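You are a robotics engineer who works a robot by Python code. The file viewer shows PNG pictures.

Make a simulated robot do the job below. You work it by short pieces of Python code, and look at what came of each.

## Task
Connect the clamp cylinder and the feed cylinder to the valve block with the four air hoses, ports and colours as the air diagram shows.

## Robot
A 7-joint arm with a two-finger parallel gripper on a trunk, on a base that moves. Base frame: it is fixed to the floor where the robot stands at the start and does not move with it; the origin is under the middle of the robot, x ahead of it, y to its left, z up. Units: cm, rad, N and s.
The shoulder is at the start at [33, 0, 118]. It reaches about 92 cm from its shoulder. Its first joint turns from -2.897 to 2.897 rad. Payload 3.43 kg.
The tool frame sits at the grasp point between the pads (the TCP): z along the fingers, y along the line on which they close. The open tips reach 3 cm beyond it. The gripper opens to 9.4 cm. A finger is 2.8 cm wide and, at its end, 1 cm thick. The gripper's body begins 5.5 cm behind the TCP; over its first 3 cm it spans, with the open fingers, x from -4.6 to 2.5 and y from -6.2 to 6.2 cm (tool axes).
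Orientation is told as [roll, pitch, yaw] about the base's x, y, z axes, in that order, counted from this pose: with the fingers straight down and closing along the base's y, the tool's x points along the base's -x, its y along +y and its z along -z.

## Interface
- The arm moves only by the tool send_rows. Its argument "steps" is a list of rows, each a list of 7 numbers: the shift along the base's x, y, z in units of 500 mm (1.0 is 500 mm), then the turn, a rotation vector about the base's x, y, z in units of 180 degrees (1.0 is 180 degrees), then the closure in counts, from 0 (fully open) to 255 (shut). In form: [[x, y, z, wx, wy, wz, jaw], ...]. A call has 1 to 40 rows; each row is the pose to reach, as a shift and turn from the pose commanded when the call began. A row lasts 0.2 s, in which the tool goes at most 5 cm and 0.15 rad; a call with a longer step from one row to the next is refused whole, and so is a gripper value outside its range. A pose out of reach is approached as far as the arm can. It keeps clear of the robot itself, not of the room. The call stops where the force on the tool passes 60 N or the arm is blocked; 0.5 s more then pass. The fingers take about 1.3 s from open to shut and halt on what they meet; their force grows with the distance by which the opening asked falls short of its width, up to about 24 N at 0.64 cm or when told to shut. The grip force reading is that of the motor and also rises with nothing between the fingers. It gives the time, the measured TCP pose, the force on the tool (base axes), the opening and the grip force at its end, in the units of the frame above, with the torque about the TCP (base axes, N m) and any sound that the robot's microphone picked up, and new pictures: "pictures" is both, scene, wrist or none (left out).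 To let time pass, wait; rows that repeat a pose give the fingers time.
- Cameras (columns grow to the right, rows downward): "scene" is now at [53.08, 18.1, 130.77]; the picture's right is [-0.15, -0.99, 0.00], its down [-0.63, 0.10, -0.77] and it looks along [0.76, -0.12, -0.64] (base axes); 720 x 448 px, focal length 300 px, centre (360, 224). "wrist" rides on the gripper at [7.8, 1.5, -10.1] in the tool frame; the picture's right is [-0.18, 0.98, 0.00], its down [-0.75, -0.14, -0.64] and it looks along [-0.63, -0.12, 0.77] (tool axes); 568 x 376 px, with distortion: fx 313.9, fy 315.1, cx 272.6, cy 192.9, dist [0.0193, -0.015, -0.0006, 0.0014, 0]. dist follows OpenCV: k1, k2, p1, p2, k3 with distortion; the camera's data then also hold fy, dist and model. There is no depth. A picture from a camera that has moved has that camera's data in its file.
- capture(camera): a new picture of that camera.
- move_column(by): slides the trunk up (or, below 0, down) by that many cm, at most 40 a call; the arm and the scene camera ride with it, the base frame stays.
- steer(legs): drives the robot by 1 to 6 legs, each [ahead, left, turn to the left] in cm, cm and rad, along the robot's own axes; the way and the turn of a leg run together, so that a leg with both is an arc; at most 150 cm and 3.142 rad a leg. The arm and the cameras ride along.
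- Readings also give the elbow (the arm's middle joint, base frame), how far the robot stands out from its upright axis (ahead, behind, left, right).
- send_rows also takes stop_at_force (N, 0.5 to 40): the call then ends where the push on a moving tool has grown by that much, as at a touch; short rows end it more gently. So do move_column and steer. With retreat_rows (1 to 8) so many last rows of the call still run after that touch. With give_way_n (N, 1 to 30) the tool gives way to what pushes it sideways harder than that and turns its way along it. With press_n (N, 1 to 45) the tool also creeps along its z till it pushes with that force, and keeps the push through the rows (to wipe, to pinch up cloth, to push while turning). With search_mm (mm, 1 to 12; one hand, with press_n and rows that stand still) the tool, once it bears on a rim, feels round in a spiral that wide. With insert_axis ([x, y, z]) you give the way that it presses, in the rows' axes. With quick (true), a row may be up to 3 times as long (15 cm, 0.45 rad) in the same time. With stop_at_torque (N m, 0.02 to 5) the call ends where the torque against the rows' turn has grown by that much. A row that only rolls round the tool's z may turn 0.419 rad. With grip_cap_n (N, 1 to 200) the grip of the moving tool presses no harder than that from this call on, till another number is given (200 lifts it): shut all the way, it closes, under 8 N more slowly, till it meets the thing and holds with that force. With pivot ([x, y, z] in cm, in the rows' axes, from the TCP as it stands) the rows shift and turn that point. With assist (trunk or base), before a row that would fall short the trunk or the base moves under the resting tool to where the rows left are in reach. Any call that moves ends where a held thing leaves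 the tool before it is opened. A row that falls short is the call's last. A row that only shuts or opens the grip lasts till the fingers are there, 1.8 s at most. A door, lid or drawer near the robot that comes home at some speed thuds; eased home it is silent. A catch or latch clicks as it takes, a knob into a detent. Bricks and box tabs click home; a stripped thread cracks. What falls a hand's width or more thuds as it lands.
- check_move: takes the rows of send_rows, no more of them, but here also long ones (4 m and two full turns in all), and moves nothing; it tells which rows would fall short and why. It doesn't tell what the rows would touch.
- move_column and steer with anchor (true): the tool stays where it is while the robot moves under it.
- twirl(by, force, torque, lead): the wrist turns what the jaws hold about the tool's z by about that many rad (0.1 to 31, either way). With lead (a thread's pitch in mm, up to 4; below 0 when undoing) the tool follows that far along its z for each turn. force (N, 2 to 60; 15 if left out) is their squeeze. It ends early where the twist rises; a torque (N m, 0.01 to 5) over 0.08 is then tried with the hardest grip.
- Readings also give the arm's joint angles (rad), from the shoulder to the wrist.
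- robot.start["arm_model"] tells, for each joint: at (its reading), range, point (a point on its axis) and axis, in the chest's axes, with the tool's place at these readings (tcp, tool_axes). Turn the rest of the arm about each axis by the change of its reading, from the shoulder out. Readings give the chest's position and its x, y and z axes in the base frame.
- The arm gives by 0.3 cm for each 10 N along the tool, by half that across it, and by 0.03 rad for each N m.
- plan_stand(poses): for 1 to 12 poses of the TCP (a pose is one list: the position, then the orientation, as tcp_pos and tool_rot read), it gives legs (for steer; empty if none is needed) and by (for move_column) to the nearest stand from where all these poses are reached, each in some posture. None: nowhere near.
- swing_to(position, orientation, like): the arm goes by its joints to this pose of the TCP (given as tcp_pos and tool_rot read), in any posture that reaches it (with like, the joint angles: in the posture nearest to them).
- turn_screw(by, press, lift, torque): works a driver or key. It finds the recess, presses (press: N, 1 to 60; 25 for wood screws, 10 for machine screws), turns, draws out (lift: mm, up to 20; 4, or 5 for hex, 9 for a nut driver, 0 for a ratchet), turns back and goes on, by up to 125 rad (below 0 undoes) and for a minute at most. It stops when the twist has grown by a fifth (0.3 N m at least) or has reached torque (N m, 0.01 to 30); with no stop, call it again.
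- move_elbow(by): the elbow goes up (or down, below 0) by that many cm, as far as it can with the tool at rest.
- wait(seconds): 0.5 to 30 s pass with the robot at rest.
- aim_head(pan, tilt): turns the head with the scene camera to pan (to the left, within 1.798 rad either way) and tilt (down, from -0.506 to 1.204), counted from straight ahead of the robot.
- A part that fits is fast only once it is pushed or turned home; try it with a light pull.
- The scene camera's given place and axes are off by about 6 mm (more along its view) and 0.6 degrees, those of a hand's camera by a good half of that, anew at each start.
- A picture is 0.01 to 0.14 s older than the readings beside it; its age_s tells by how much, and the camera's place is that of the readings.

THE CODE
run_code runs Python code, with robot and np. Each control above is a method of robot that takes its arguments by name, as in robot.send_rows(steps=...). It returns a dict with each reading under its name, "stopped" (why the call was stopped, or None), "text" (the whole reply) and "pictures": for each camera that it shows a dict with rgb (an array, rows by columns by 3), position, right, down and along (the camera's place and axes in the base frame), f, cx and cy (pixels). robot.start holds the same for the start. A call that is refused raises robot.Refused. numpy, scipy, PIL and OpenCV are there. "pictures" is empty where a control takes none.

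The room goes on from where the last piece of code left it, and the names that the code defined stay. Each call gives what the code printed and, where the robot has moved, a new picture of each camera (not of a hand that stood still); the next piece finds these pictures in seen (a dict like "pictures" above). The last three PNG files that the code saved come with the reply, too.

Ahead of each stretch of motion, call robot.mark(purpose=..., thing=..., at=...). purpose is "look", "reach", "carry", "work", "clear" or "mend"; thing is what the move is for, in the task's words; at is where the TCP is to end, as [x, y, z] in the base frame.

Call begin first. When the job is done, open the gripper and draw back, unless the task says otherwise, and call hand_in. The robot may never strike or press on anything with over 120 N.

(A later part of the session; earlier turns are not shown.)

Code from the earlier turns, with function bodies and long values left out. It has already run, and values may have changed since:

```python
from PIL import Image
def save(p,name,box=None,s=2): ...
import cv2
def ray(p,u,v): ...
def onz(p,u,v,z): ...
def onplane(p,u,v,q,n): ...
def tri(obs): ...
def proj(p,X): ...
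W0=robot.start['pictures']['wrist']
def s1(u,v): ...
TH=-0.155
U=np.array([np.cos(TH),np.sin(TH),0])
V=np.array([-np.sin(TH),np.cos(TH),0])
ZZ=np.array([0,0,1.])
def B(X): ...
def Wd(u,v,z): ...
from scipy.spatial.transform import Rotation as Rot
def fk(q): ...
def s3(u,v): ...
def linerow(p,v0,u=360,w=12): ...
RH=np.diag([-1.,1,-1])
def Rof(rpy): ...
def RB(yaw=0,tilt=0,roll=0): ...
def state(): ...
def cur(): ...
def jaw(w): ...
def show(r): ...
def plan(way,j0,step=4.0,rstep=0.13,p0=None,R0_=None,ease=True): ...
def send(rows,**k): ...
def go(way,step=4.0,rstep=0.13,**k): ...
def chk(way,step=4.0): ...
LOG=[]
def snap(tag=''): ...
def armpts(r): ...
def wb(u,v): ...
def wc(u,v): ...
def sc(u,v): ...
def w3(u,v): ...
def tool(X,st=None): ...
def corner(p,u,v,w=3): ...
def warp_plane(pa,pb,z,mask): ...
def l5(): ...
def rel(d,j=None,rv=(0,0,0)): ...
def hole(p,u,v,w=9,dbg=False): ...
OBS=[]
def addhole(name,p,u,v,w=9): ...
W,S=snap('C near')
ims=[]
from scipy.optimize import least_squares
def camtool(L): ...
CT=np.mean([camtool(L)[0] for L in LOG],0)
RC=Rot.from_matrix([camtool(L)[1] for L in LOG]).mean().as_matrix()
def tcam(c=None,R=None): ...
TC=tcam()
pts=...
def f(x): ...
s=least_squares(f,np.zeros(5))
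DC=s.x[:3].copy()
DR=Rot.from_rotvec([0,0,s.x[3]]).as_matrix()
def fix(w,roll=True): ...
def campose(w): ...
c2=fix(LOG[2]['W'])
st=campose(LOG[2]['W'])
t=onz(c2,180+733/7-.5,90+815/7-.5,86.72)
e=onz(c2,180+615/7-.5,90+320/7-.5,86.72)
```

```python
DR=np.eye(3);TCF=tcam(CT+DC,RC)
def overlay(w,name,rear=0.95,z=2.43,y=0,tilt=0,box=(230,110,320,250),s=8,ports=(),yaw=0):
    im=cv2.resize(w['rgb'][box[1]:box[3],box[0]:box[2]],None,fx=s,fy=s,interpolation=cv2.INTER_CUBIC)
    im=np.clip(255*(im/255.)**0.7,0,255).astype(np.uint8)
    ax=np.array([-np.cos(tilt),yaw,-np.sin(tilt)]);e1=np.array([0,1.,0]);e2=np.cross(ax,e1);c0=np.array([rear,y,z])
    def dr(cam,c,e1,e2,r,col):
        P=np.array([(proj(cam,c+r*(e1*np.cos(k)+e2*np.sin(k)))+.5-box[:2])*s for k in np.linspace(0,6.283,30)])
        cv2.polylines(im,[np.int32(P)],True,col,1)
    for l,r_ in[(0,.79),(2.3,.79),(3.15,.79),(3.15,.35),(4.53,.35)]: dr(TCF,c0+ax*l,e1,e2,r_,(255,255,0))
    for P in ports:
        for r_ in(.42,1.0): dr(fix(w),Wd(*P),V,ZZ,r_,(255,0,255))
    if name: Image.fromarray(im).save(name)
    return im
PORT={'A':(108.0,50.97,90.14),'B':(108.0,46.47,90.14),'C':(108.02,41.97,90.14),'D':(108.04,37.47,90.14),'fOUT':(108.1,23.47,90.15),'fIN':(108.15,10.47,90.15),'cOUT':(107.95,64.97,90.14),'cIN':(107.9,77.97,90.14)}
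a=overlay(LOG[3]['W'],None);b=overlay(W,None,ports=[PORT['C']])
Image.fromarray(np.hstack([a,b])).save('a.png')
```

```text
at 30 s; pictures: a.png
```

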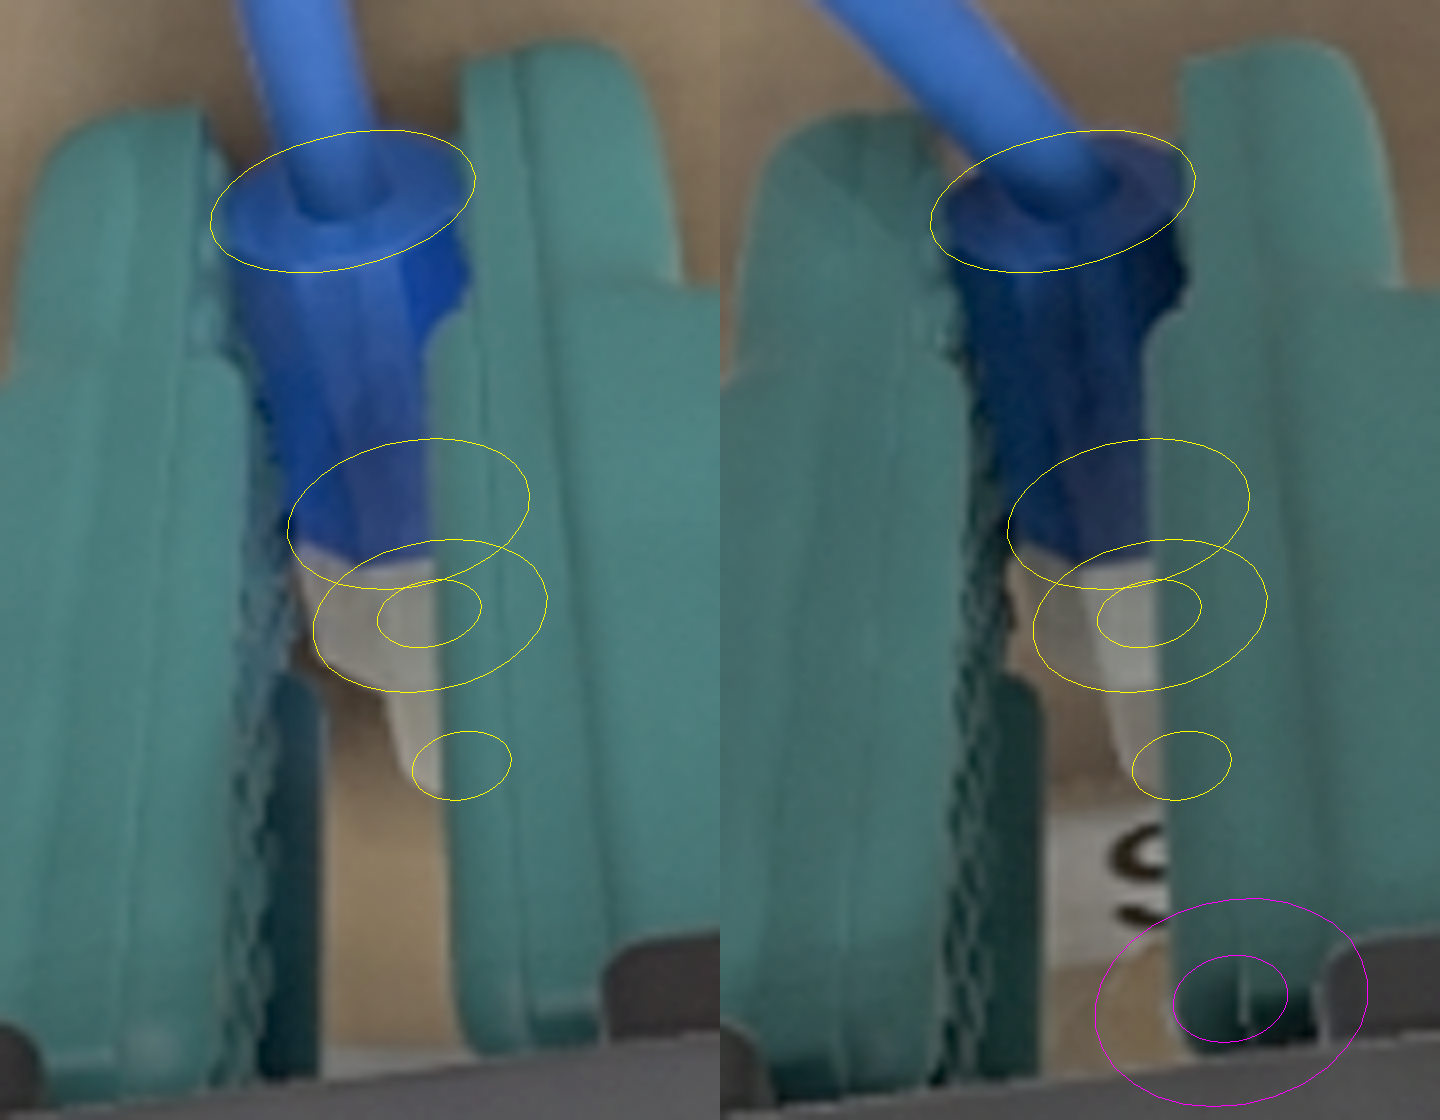

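```python
def fused(w=None,r=None):
    r=state() if r is None else r
    if w is None: w=robot.capture(camera='wrist')['pictures']['wrist']
    p1,R1=campose(w);p2=np.array(r['tcp_pos']);R2=Rof(r['tool_rot'])
    return (p1+p2)/2,Rot.from_matrix([R1,R2]).mean().as_matrix()
def cur(): return fused()
def tipb(tip,st=None):
    p,R=cur() if st is None else st;return B(p+R@np.array(tip))
def totip(P,tip,R): return tuple(np.array(P)-B(R@np.array(tip)))
TIP=(-3.58,-0.02,2.42)
robot.mark(purpose="work",thing="first blue hose's plug into valve port C",at=list(Wd(105.8,41.97,92.56)))
go([(totip(np.array(PORT['C'])-[0.4,0,0],TIP,RB(0.004)),RB(0.004),255)],step=0.8)
W,S=snap('C align')
print('tip',tipb(TIP),'port',PORT['C'])
overlay(W,'a.png',ports=[PORT['C'],PORT['B'],PORT['A']],box=(230,150,510,260),s=5)
save(W,'b.png',s=2.5)
```

```text
stop: None | tcp(b) [104.03  41.72  92.68] rot [0.005, 0.002, 0.008] F(b) [ 0.74 -0.19  0.3 ] T [0.02 0.   0.03] w 1.4 gf 24.1
   q [-1.656, 1.314, 2.211, 1.962, -1.038, -1.124, -0.529] elbow [ 80.84  58.82 129.23] chest [ 80.62  23.48 140.64] t 30.3
   > joints allow a turn about the tool's z of: [0.873, -3.491]
tip [107.58  41.8   90.2 ] port (108.02, 41.97, 90.14)
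at 30 s; pictures: scene, wrist, a.png, b.png
```

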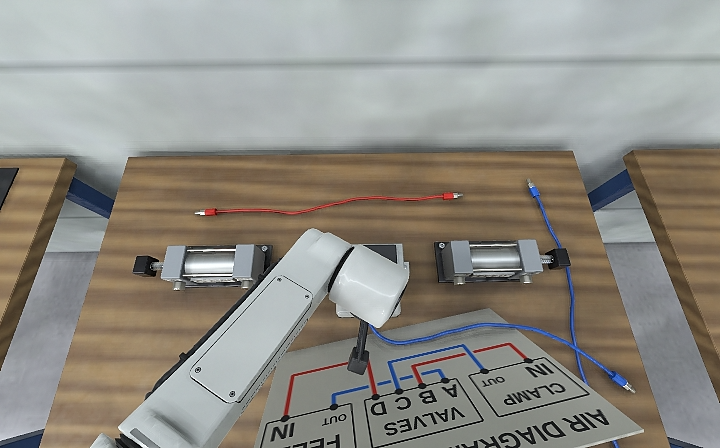

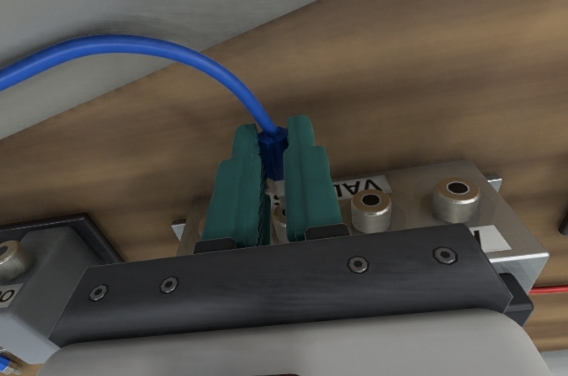

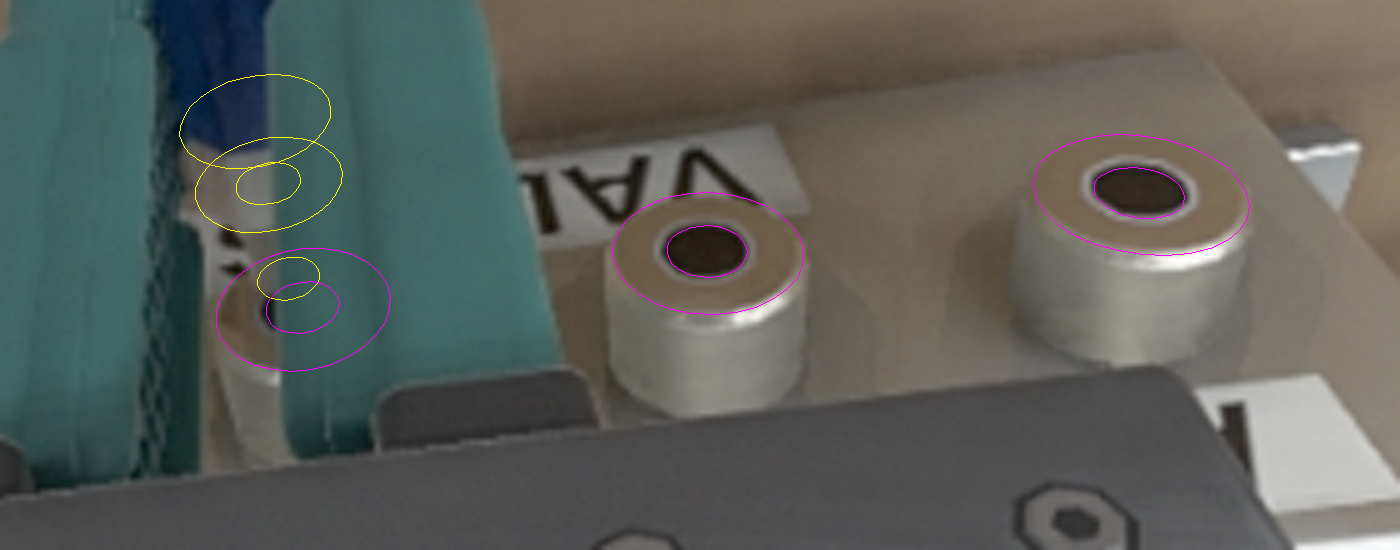

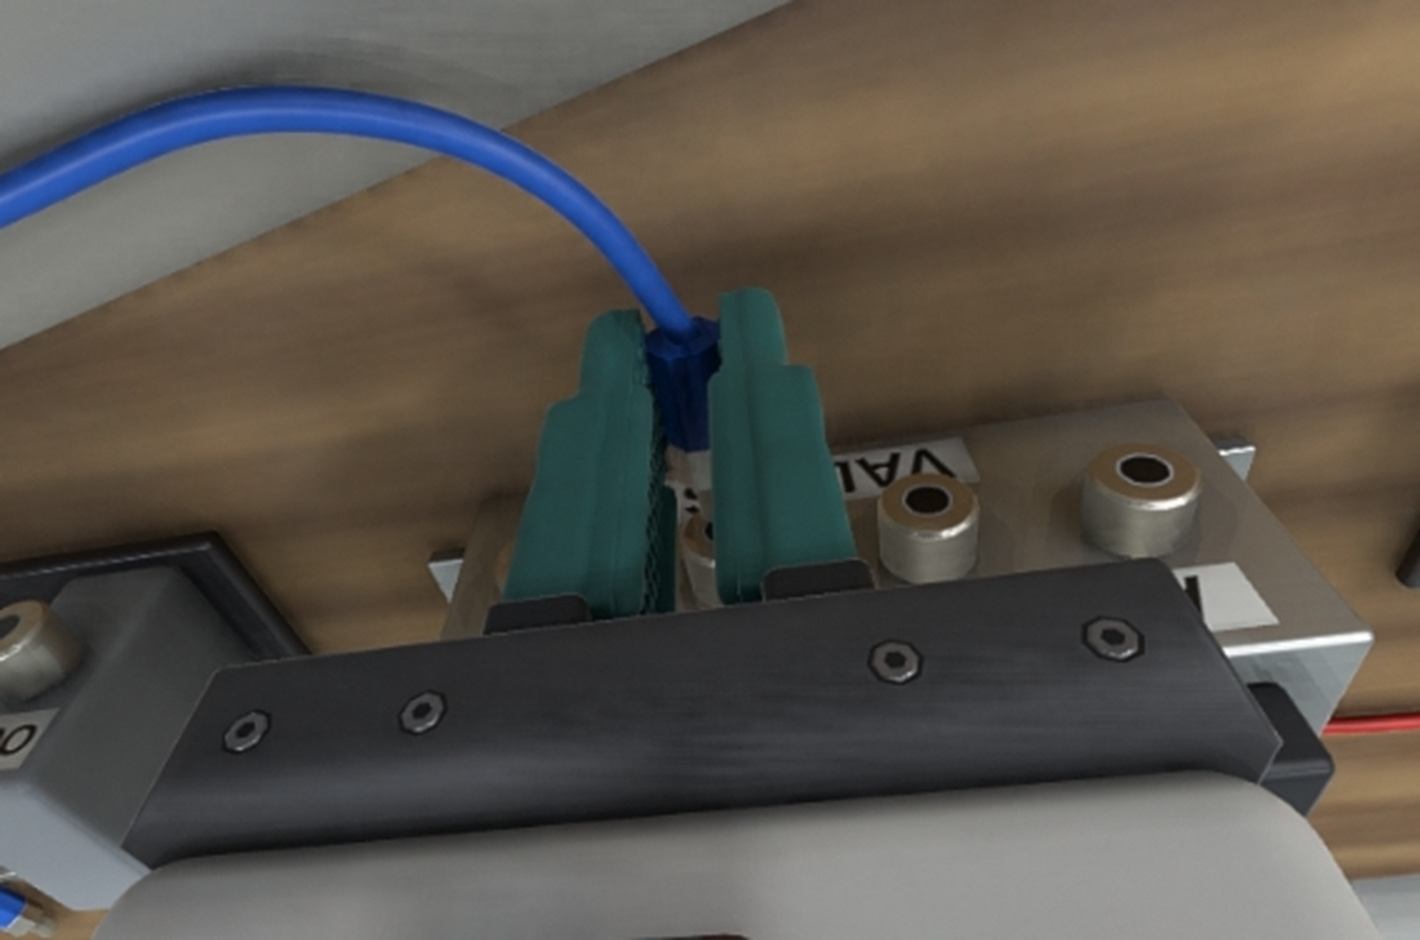

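```python
rows=[rel((0.15,0.14,-0.05))]+[rel((d,0.14,-0.05)) for d in np.arange(0.4,2.31,0.25)]
send(rows,stop_at_force=15)
W,S=snap('C push')
print('tip',tipb(TIP),'port',PORT['C'])
overlay(W,'a.png',ports=[PORT['C'],PORT['B'],PORT['A']],box=(230,110,510,240),s=5)
```

```text
stop: stopped in row 5: the force on the tool changed by as much as was asked; the commanded pose now lies on the row's line, as far along as the tool got | tcp(b) [104.25  42.11  92.47] rot [0.004, 0.009, 0.01] F(b) [-2.38  0.34 -0.6 ] T [-0.03  0.1   0.08] w 1.4 gf 23.9
   q [-1.655, 1.312, 2.208, 1.953, -1.045, -1.126, -0.52] elbow [ 81.23  59.03 129.25] chest [ 80.64  23.48 140.63] t 31.9
   > joints allow a turn about the tool's z of: [0.873, -3.491]
   > stopped in row 5: the force on the tool changed by as much as was asked; the commanded pose now lies on the row's line, as far along as the tool got
tip [107.71  42.09  90.09] port (108.02, 41.97, 90.14)
at 32 s; pictures: scene, wrist, a.png
```

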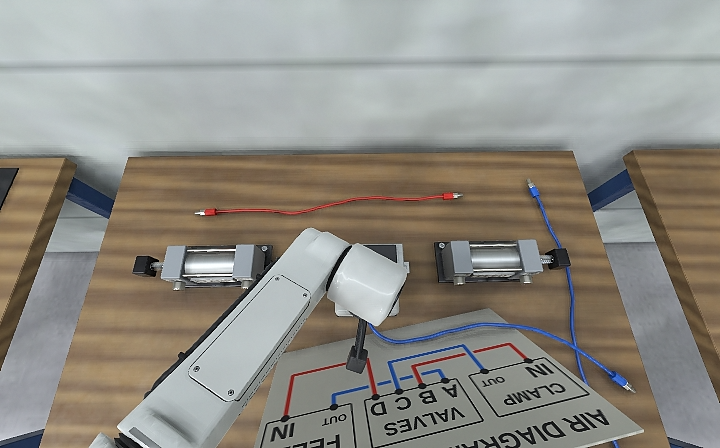

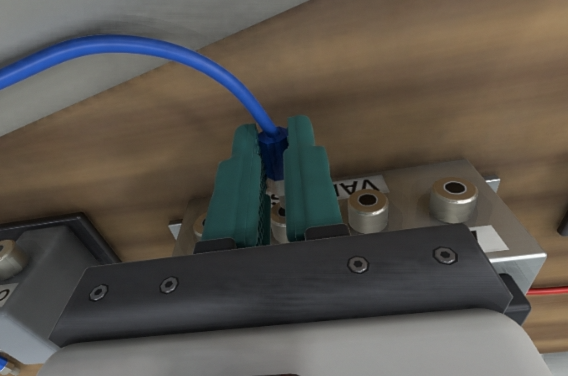

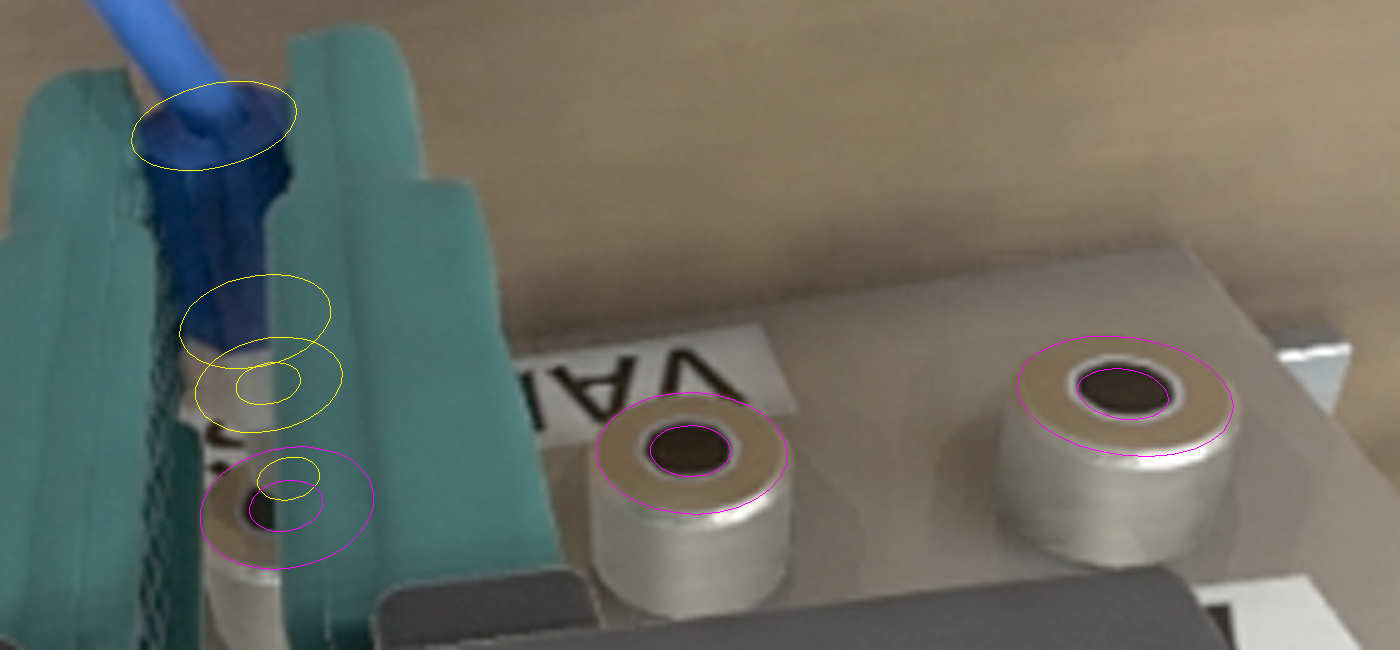

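```python
for i in (6,7):
    w=LOG[i]['W']
    for n in 'AB':
        u,v=proj(fix(w),Wd(*PORT[n]));h=hole(w,u,v,12,True);OBS.append((n,i,w,*h))
for n in('A','B','fOUT'):
    X,e=tri([(fix(o[2]),o[3],o[4]) for o in OBS if o[0]==n]);print(n,B(X),e)
c=fix(W)
def ov(u,v): return (c,230+u/5-.5,110+v/5-.5)
e1=onz(*ov(1183,247),86.03);e2=onz(*ov(520,353),86.03);print('bottom edge',B(e1),B(e2))
for n,(u,v) in dict(Atop=(1118,563),Btop=(692,614)).items(): print(n,B(onplane(*ov(u,v),(e1+e2)/2,U)))
for (u1,v1),(u2,v2) in [((1000,470),(1235,485)),((592,555),(790,555))]:
    a=onz(*ov(u1,v1),90.3);b=onz(*ov(u2,v2),90.3);print('dia',np.linalg.norm(a-b))
c4=fix(LOG[4]['W'])
def o4(u,v): return (c4,320+u/8-.5,135+v/8-.5)
e1=onz(*o4(890,45),86.03);e2=onz(*o4(420,122),86.03);print('bottom edge',B(e1),B(e2))
for n,(u,v) in dict(Atop=(765,400),Btop=(283,468),top=(1243,537)).items(): print(n,B(onplane(*o4(u,v),(e1+e2)/2,U)))
save(LOG[4]['W'],'a.png',box=(320,125,480,225),s=8)
im=np.clip(255*(W['rgb'][150:270,340:520]/255.)**0.6,0,255).astype(np.uint8);save(im,'b.png',s=8)
```

```text
ell 9.54 18.79 97
ell 10.02 16.6 90
ell 9.61 18.72 97
ell 10.01 16.71 90
A [107.56  50.72  90.57] [0.04, 0.03, 0.01, 0.02]
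B [107.62  46.35  90.54] [0.04, 0.05, 0.01, 0.01]
fOUT [108.07  23.47  90.19] [0.05, 0.05]
bottom edge [109.36  53.68  86.03] [109.56  45.14  86.03]
Atop [109.46  50.73  91.19]
Btop [109.46  46.26  91.2 ]
dia 2.6521532855944874
dia 2.270277173908619
bottom edge [109.29  53.59  86.03] [109.37  48.69  86.03]
Atop [109.33  50.54  91.39]
Btop [109.33  46.16  91.44]
top [109.33  53.53  93.88]
at 32 s; pictures: a.png, b.png
```

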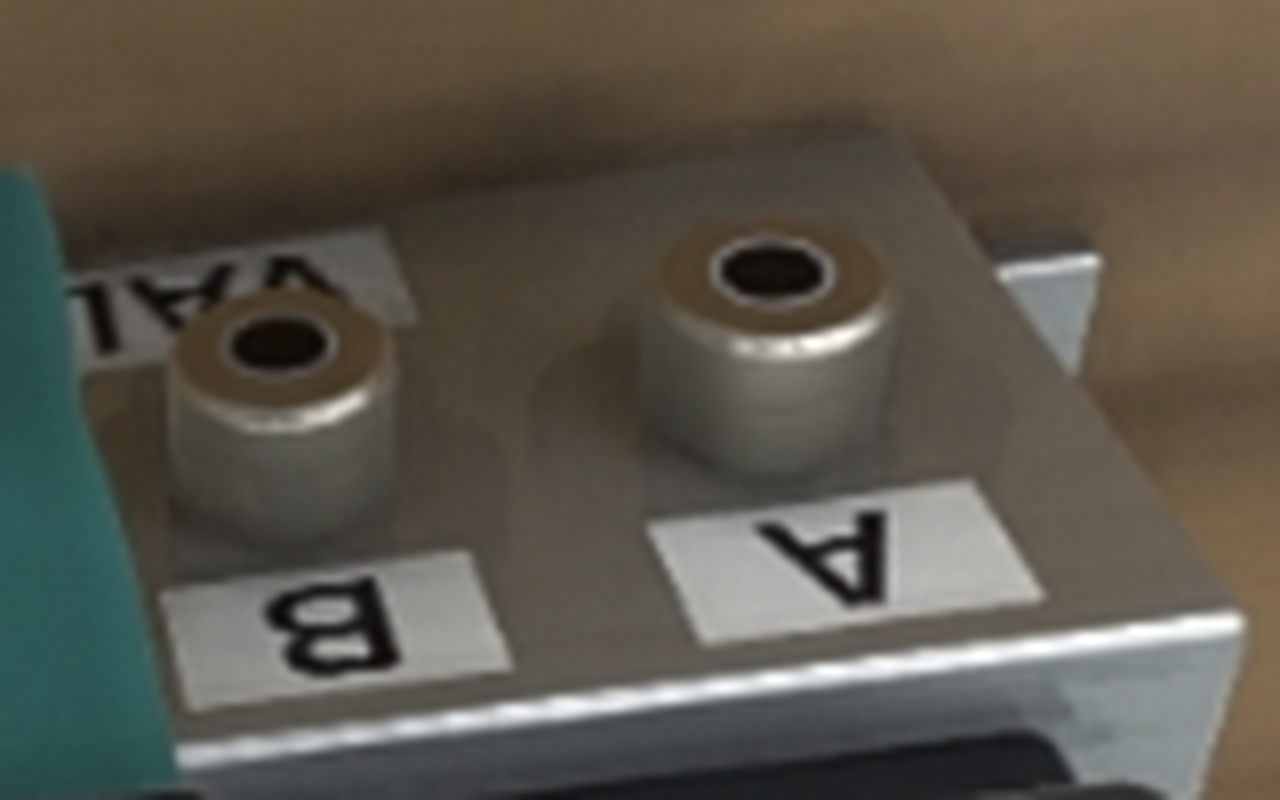

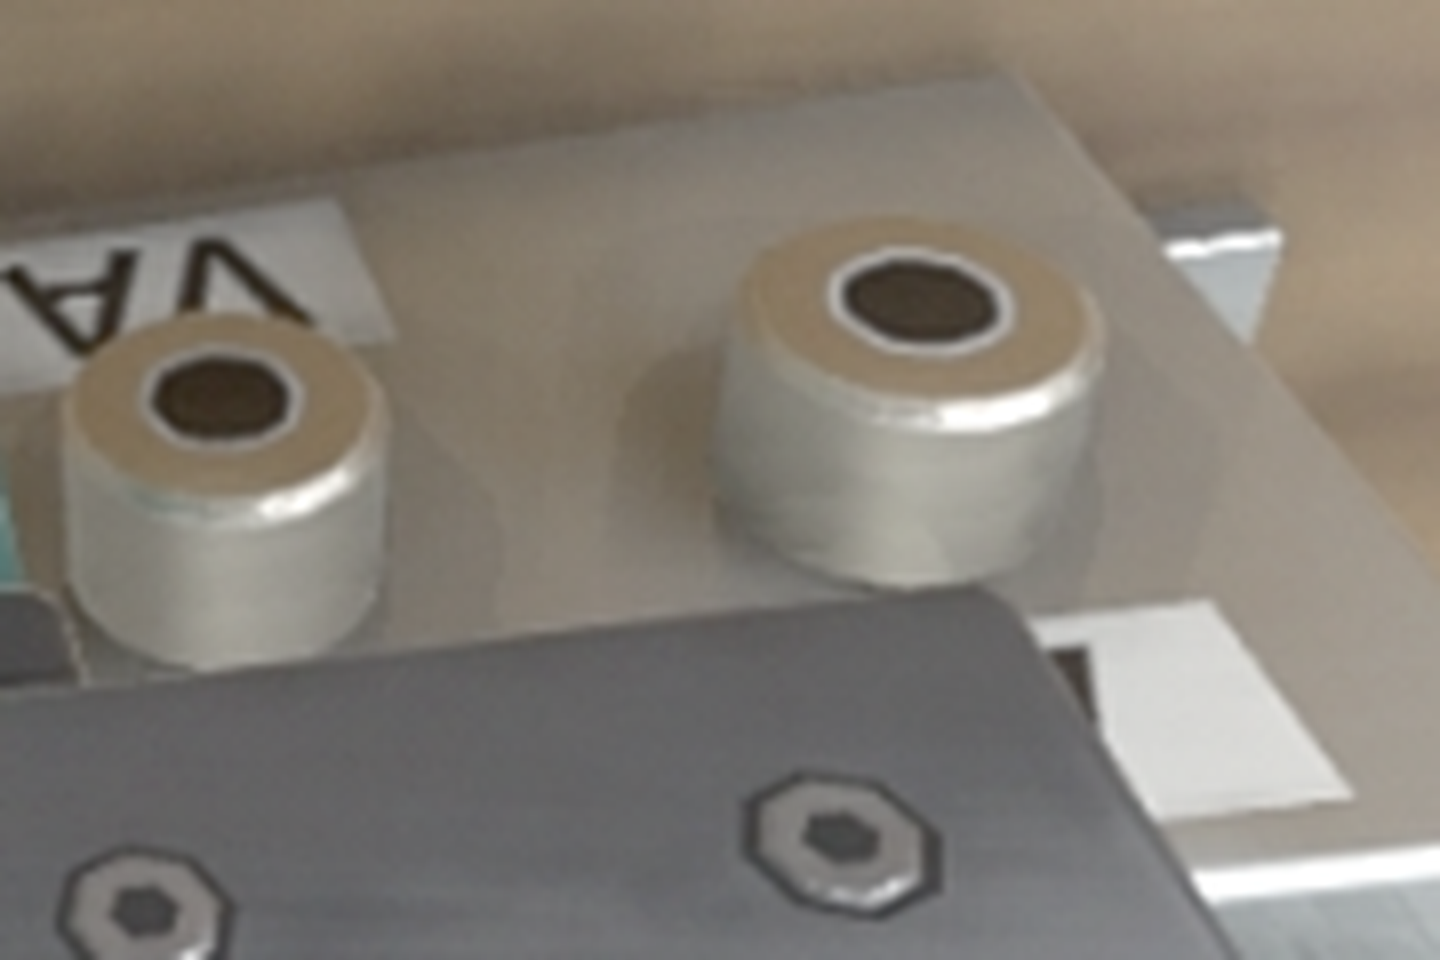

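```python
PORT.update(A=(107.65,50.77,90.48),B=(107.67,46.37,90.48),C=(107.69,41.97,90.48),D=(107.71,37.57,90.48),fOUT=(107.77,23.85,90.48),fIN=(107.8,10.9,90.48),cOUT=(107.6,64.5,90.48),cIN=(107.55,77.5,90.48))
robot.mark(purpose="mend",thing="first blue hose's plug into valve port C",at=list(Wd(105.5,41.97,92.9)))
send([rel((-0.15,-0.05,0.2)),rel((-0.15,-0.08,0.39))])
W,S=snap('C align2')
print('tip',tipb(TIP),'port',PORT['C'])
overlay(W,'a.png',ports=[PORT['C'],PORT['B'],PORT['A']],box=(230,110,510,240),s=5)
```

```text
stop: None | tcp(b) [104.15  42.01  92.9 ] rot [0.001, -0.002, 0.009] F(b) [-0.27 -0.85  0.  ] T [-0.    0.02  0.01] w 1.4 gf 24.0
   q [-1.662, 1.318, 2.203, 1.965, -1.044, -1.124, -0.524] elbow [ 80.75  58.95 129.22] chest [ 80.62  23.48 140.64] t 32.6
   > joints allow a turn about the tool's z of: [0.873, -3.491]
tip [107.76  42.11  90.51] port (107.69, 41.97, 90.48)
at 33 s; pictures: scene, wrist, a.png
```

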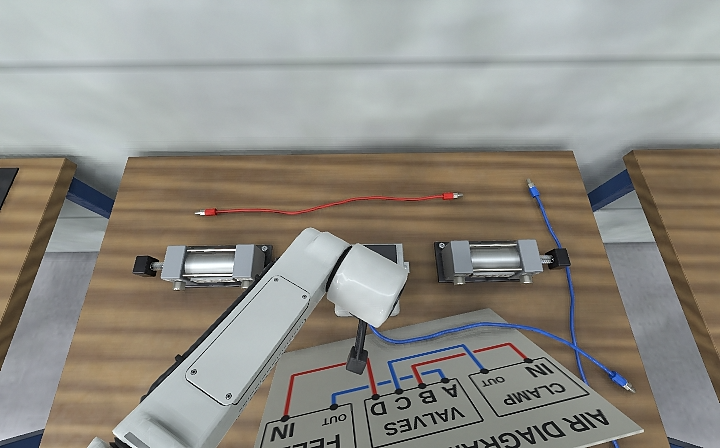

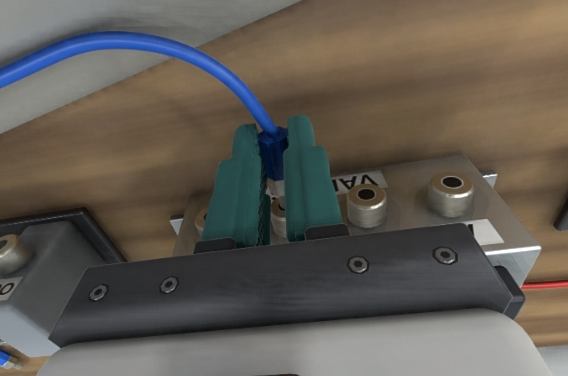

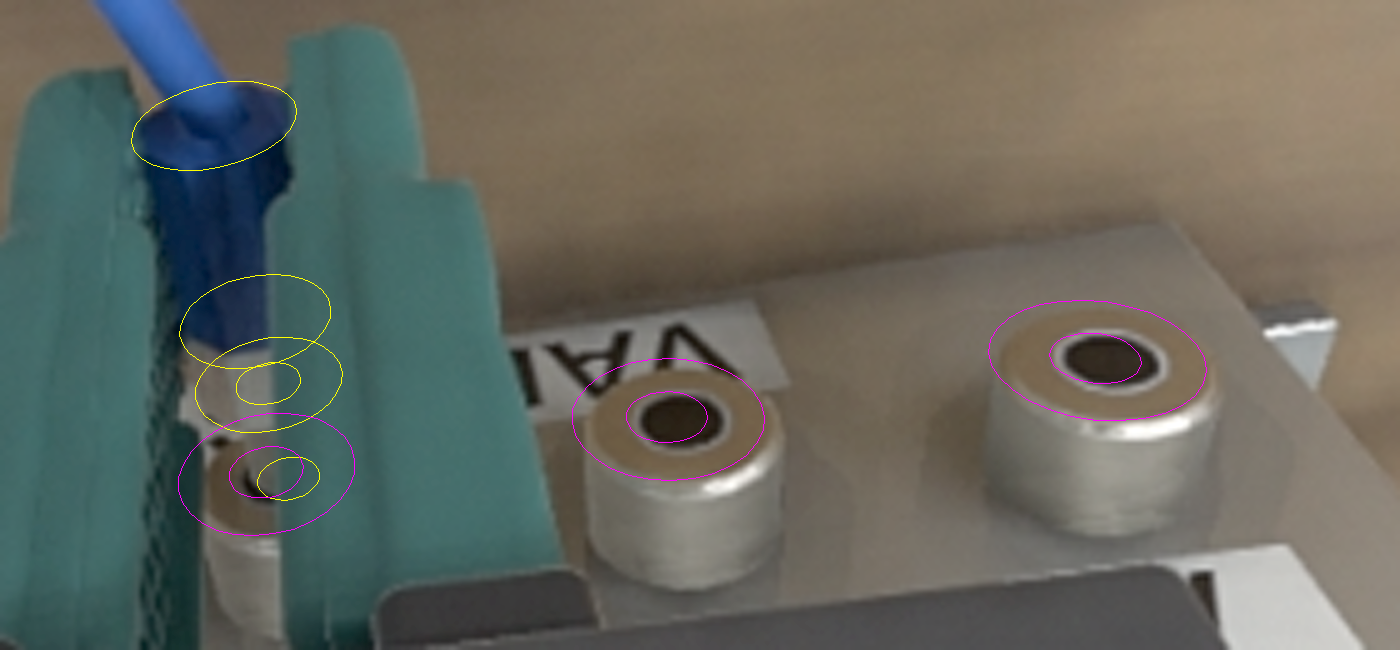

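```python
robot.mark(purpose="work",thing="first blue hose's plug into valve port C",at=list(Wd(105.5,41.97,92.9)))
r=send([rel((0,0,0))]*5,press_n=20,search_mm=2.5,insert_axis=[float(x) for x in Wd(1,0.004,0)])
W,S=snap('C in')
print('tip',tipb(TIP),'port',PORT['C'])
overlay(W,'a.png',ports=[PORT['C'],PORT['B'],PORT['A']],box=(230,110,510,240),s=5)
```

```text
stop: stopped in row 5: it sank and bears again, or is held from two sides; the commanded pose is now the measured one | tcp(b) [105.44  41.97  93.15] rot [-0.012, 0.096, 0.006] F(b) [-1.68 -0.26  0.7 ] T [-0.02 -0.02  0.06] w 1.4 gf 24.3
   q [-1.587, 1.314, 2.171, 1.887, -1.155, -1.192, -0.482] elbow [ 83.6  58.7 129.2] chest [ 80.63  23.46 140.64] t 36.8
   > mean force: [-8.74, 0.31, 1.37]
   > joints allow a turn about the tool's z of: [1.222, -3.316]
   > the tool went since the first touch: [0.82, -0.1, 0.27]
   > stopped in row 5: it sank and bears again, or is held from two sides; the commanded pose is now the measured one
tip [108.81  41.97  90.45] port (107.69, 41.97, 90.48)
at 37 s; pictures: scene, wrist, a.png
```

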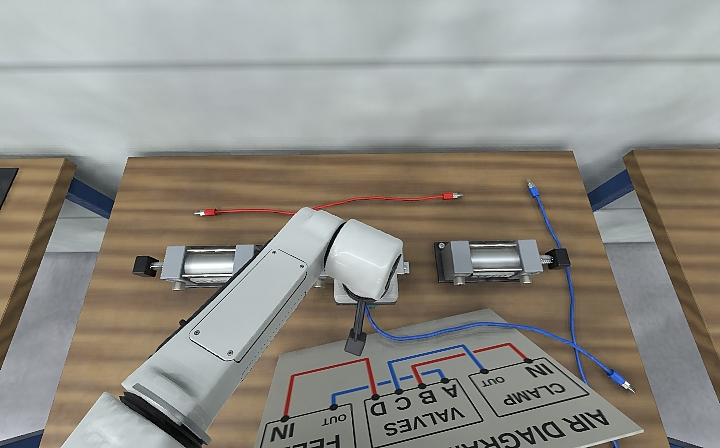

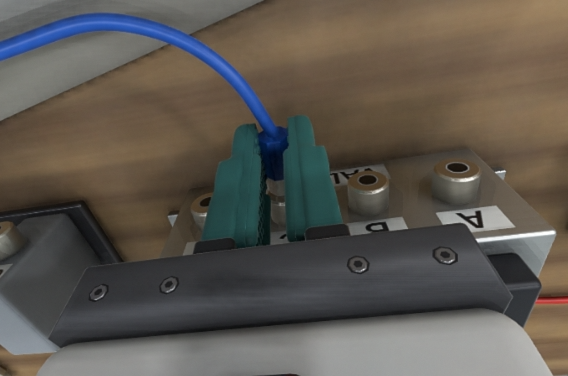

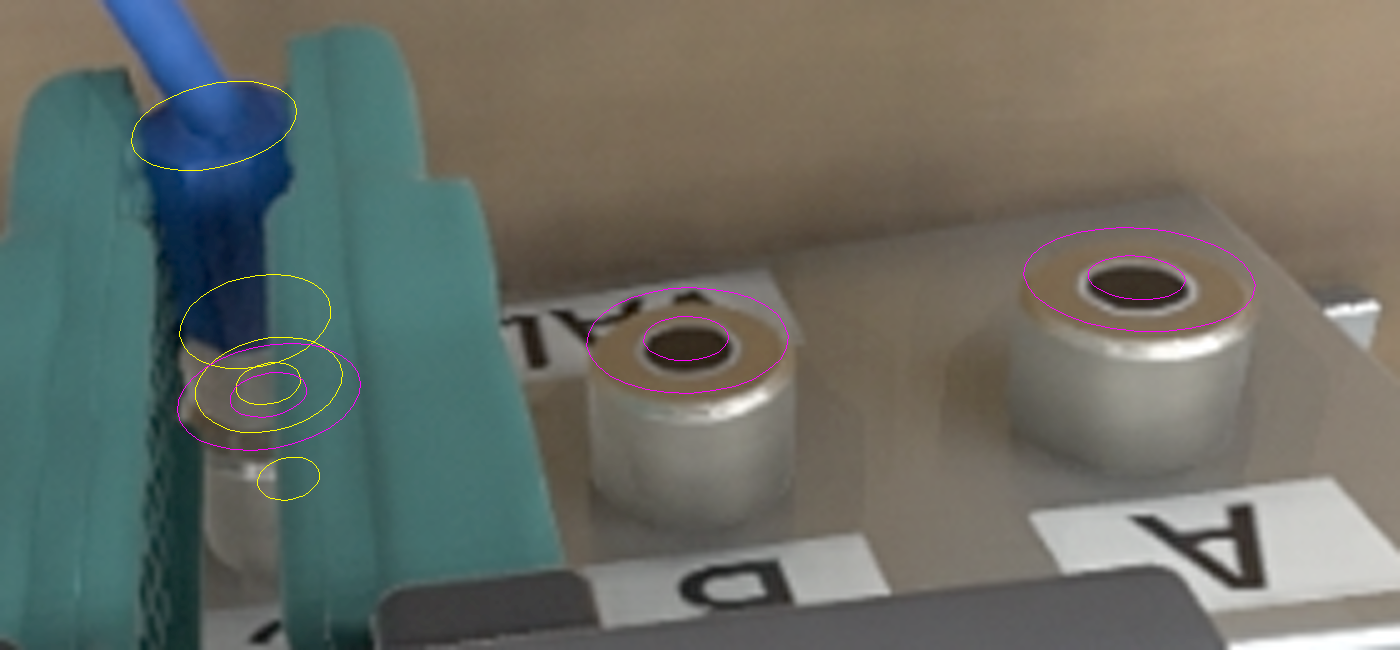

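```python
PIV=(-3.0,-0.02,2.42)
P=tipb(PIV);print(P)
go([(totip((P[0],41.97,90.49),PIV,RB(0.004)),RB(0.004),255)],step=0.3,rstep=0.035)
print('tip',tipb(TIP))
send([rel((d,0,0)) for d in np.arange(0.1,0.95,0.1)],stop_at_force=22)
W,S=snap('C in2')
print('tip',tipb(TIP),'port',PORT['C'])
overlay(W,'a.png',ports=[PORT['C'],PORT['B'],PORT['A']],box=(230,110,510,240),s=5)
```

```text
[108.23  41.97  90.5 ]
stop: None | tcp(b) [105.24  41.99  92.97] rot [-0.001, 0.001, 0.001] F(b) [-0.83 -0.53 -2.1 ] T [-0.01  0.05  0.01] w 1.4 gf 23.9
   q [-1.642, 1.309, 2.185, 1.941, -1.063, -1.131, -0.506] elbow [ 81.17  58.71 129.36] chest [ 80.62  23.48 140.63] t 37.8
   > joints allow a turn about the tool's z of: [1.047, -3.491]
tip [108.81  41.97  90.58]
stop: None | tcp(b) [105.62  42.01  92.91] rot [-0.001, 0.012, 0.002] F(b) [-15.37   0.53   1.9 ] T [0.01 0.23 0.06] w 1.4 gf 24.0
   q [-1.625, 1.306, 2.176, 1.925, -1.075, -1.143, -0.501] elbow [ 82.1   58.8  128.86] chest [ 80.57  23.48 140.65] t 39.7
   > joints allow a turn about the tool's z of: [1.047, -3.491]
   > heard: snap
tip [109.12  42.02  90.48] port (107.69, 41.97, 90.48)
at 40 s; pictures: scene, wrist, a.png
```

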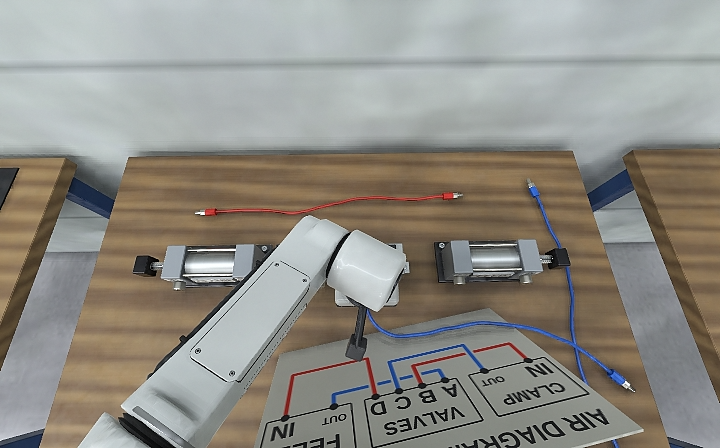

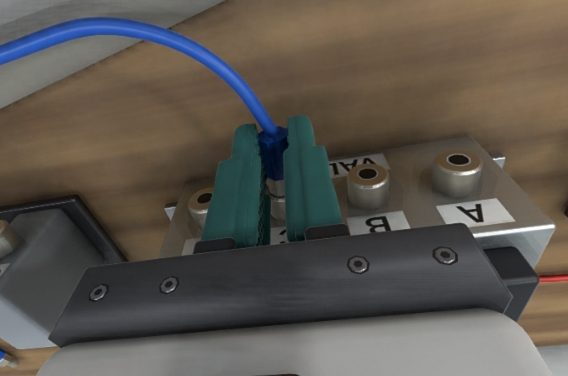

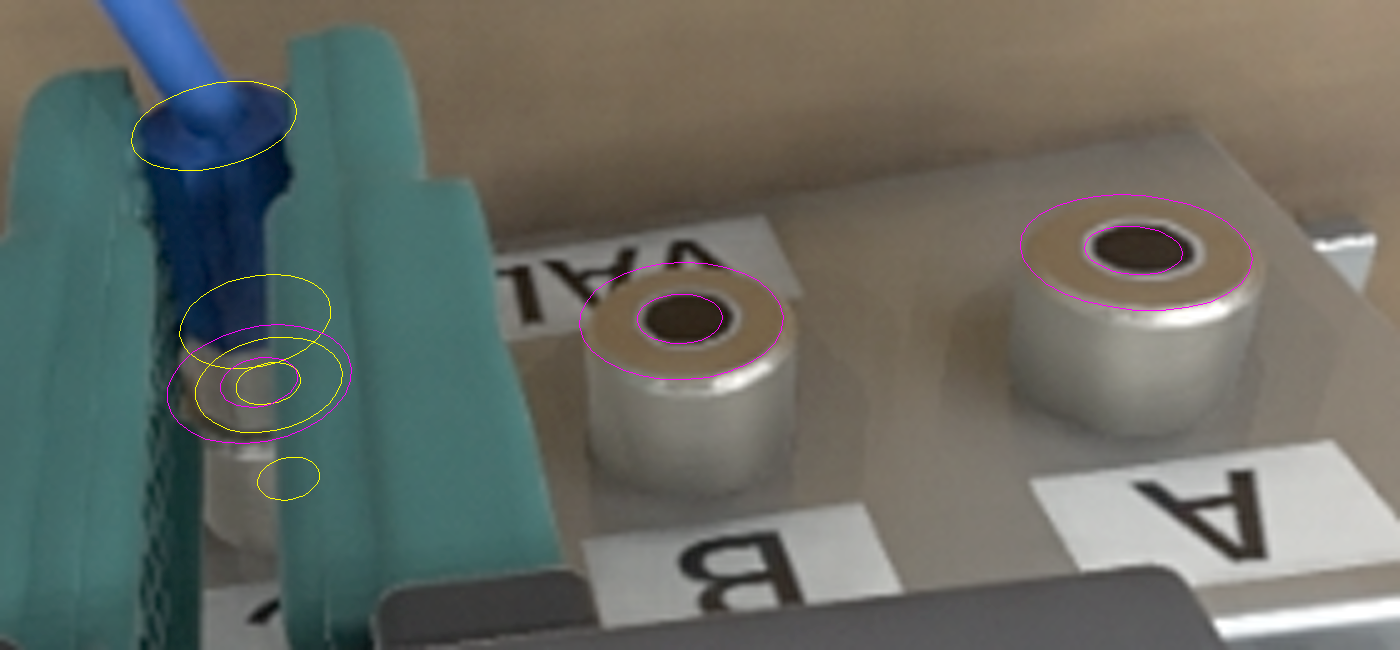

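```python
send([rel((-0.4,0,0)),rel((-0.8,0,0)),rel((-0.8,0,0))])
print('tip',tipb(TIP))
Sx=robot.capture(camera='scene')['pictures']['scene']
save(Sx,'a.png',box=(540,320,680,448),s=8)
```

```text
stop: None | tcp(b) [105.58  42.01  92.87] rot [-0.003, -0.004, 0.003] F(b) [ 3.59  0.36 -1.5 ] T [0.03 0.03 0.07] w 1.4 gf 23.7
   q [-1.639, 1.306, 2.18, 1.937, -1.059, -1.131, -0.504] elbow [ 81.65  58.58 129.04] chest [ 80.66  23.46 140.63] t 40.4
   > joints allow a turn about the tool's z of: [1.047, -3.491]
tip [109.12  42.01  90.55]
at 40 s; pictures: scene, wrist, a.png
```

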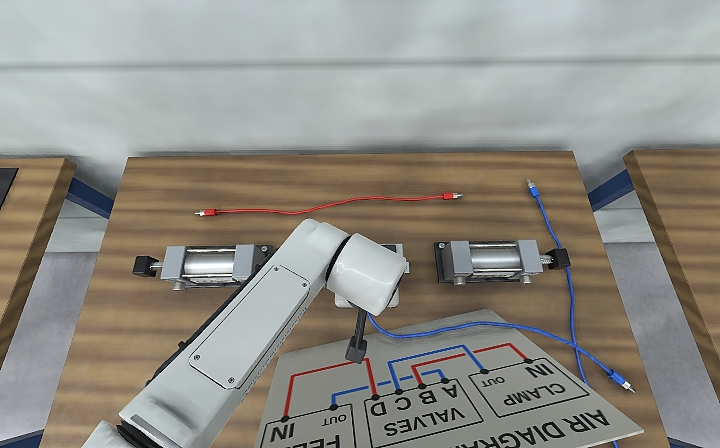

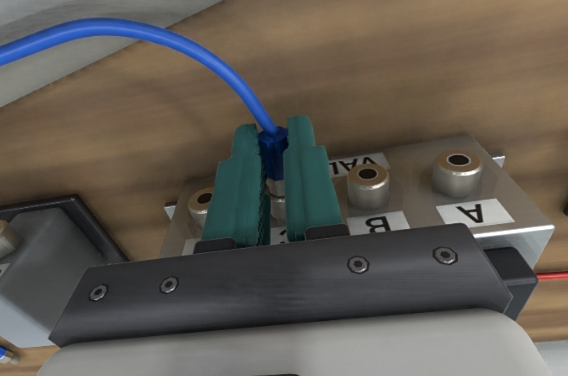

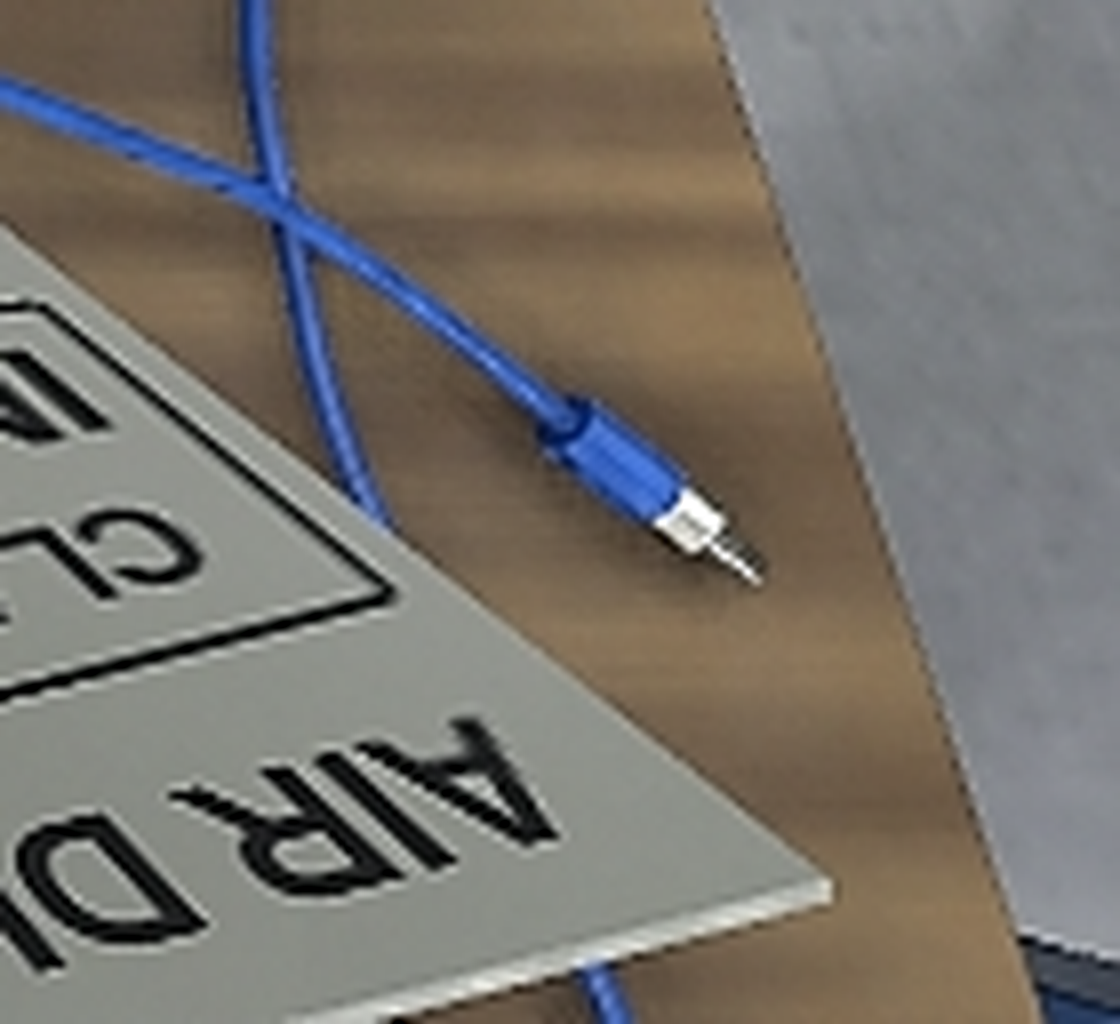

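```python
def sx(u,v): return (Sx,540+u/8,320+v/8)
t=B(onz(*sx(762,583),87.4));e=B(onz(*sx(562,422),87.4));print(t,e,np.degrees(np.arctan2(*(t-e)[1::-1])))
def chk2(way):
    p0,R0_=cur();rows=[]
    for P,R,j in way:
        rows.append([*((Wd(*P)-p0)/50),*(Rot.from_matrix(R@R0_.T).as_rotvec()/np.pi),j])
    print(robot.check_move(steps=[[float(x) for x in r] for r in rows])['text'])
d=np.radians
print('turn cw here');chk2([((105.5,42,100),RB(0),0)]+[((105.5,42,100),RB(-d(a)),0) for a in(45,90,135,179)])
print('normal');chk2([((105.5,42,102),RB(0),0),((104,15,112),RB(d(-50)),0),((92,-4,108),RB(d(-120)),0),((89,-5,89.2),RB(d(-140)),0),((95,-2,112),RB(d(-120)),0),((106,25,120),RB(d(-60)),0),((102,64,108),RB(0),0),((105.5,64.5,93),RB(0),0)])
print('flipped');chk2([((105.5,42,102),RB(0),0),((104,15,112),RB(d(15)),0),((92,-4,108),RB(d(35)),0),((89,-5,89.2),RB(d(40)),0),((95,-2,112),RB(d(-30)),0),((104,10,115),RB(d(-100)),0),((104,30,108),RB(d(-170)),0),((105.5,36,93),RB(d(-180)),0)])
```

```text
[88.48 -7.39 87.4 ] [91.81 -3.85 87.4 ] -133.2423481863112
turn cw here
every row is in reach
normal
every row is in reach
flipped
every row is in reach
at 40 s; pictures: scene, wrist
```

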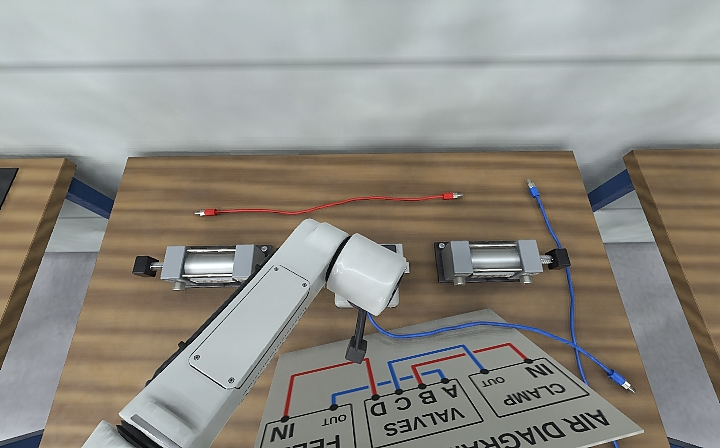

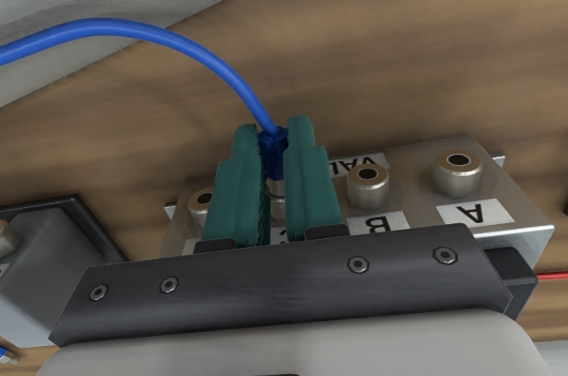

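```python
for v in (45,52,58,64.5):
    print(v,end=' ');chk2([((105.5,42,102),RB(0),0),((104,15,112),RB(d(15)),0),((92,-4,108),RB(d(40)),0),((91,-5,89.2),RB(d(47)),0),((95,-2,112),RB(d(-30)),0),((104,10,115),RB(d(-100)),0),((102,v-10,108),RB(d(-170)),0),((102,v,98),RB(d(-180)),0),((105.5,v,93),RB(d(-180)),0)])
def ik(pos,R,q0,chest=None,C=None,it=200,w=None):
    r=state();C=np.array(r['chest axes']).T if C is None else C;c=np.array(r['chest position']) if chest is None else chest
    pt=C.T@(pos-c);Rt=C.T@R;q=np.array(q0,float)
    for _ in range(it):
        t,Rq,p,a=fk(q);e=np.r_[pt-t,30*Rot.from_matrix(Rt@Rq.T).as_rotvec()]
        if np.linalg.norm(e)<1e-3:break
        J=np.vstack([np.cross(a,t-p).T,30*a.T]);dq=J.T@np.linalg.solve(J@J.T+1e-1*np.eye(6),e);q=q+dq*min(1,0.2/np.abs(dq).max())
    t,Rq,p,a=fk(q);return q,np.array([B(c+C@x) for x in p]),np.linalg.norm(e)
q=state()['joint angles']
for P,y in [((104,15,112),15),((91,-5,89.2),47),((95,-2,112),-30),((104,10,115),-100),((105.5,36,93),-179.9),((105.5,45,93),-179.9),((105.5,64.5,93),-179.9)]:
    q,p,e=ik(Wd(*P),RB(d(y)),q);print(P,y,q,p[3],round(e,2))
```

```text
45 every row is in reach
52 every row is in reach
58 every row is in reach
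64.5 every row is in reach
(104, 15, 112) 15 [-0.91  1.06  1.61  2.42 -1.19 -1.93 -1.73] [103.61  46.47 122.38] 0.0
(91, -5, 89.2) 47 [-0.54  0.45  1.96  1.97 -0.42 -1.77 -2.37] [ 95.19  28.04 106.63] 0.0
(95, -2, 112) -30 [-0.13  0.87  1.43  2.3  -1.08 -2.11 -1.46] [109.61  23.44 117.18] 0.0
(104, 10, 115) -100 [-0.65  1.19  1.54  2.37 -1.32 -1.86  0.06] [110.46  41.29 127.09] 0.0
(105.5, 36, 93) -179.9 [-1.32  1.47  2.36  2.02 -1.06 -0.94  2.22] [ 92.66  58.22 134.42] 0.0
(105.5, 45, 93) -179.9 [-1.42  1.58  2.42  1.87 -1.25 -0.77  2.54] [ 88.97  59.72 138.04] 0.0
(105.5, 64.5, 93) -179.9 [-1.59  1.55  2.4   1.36 -1.76 -0.75  3.43] [ 82.63  60.53 136.99] 0.0
at 40 s; pictures: scene, wrist
```

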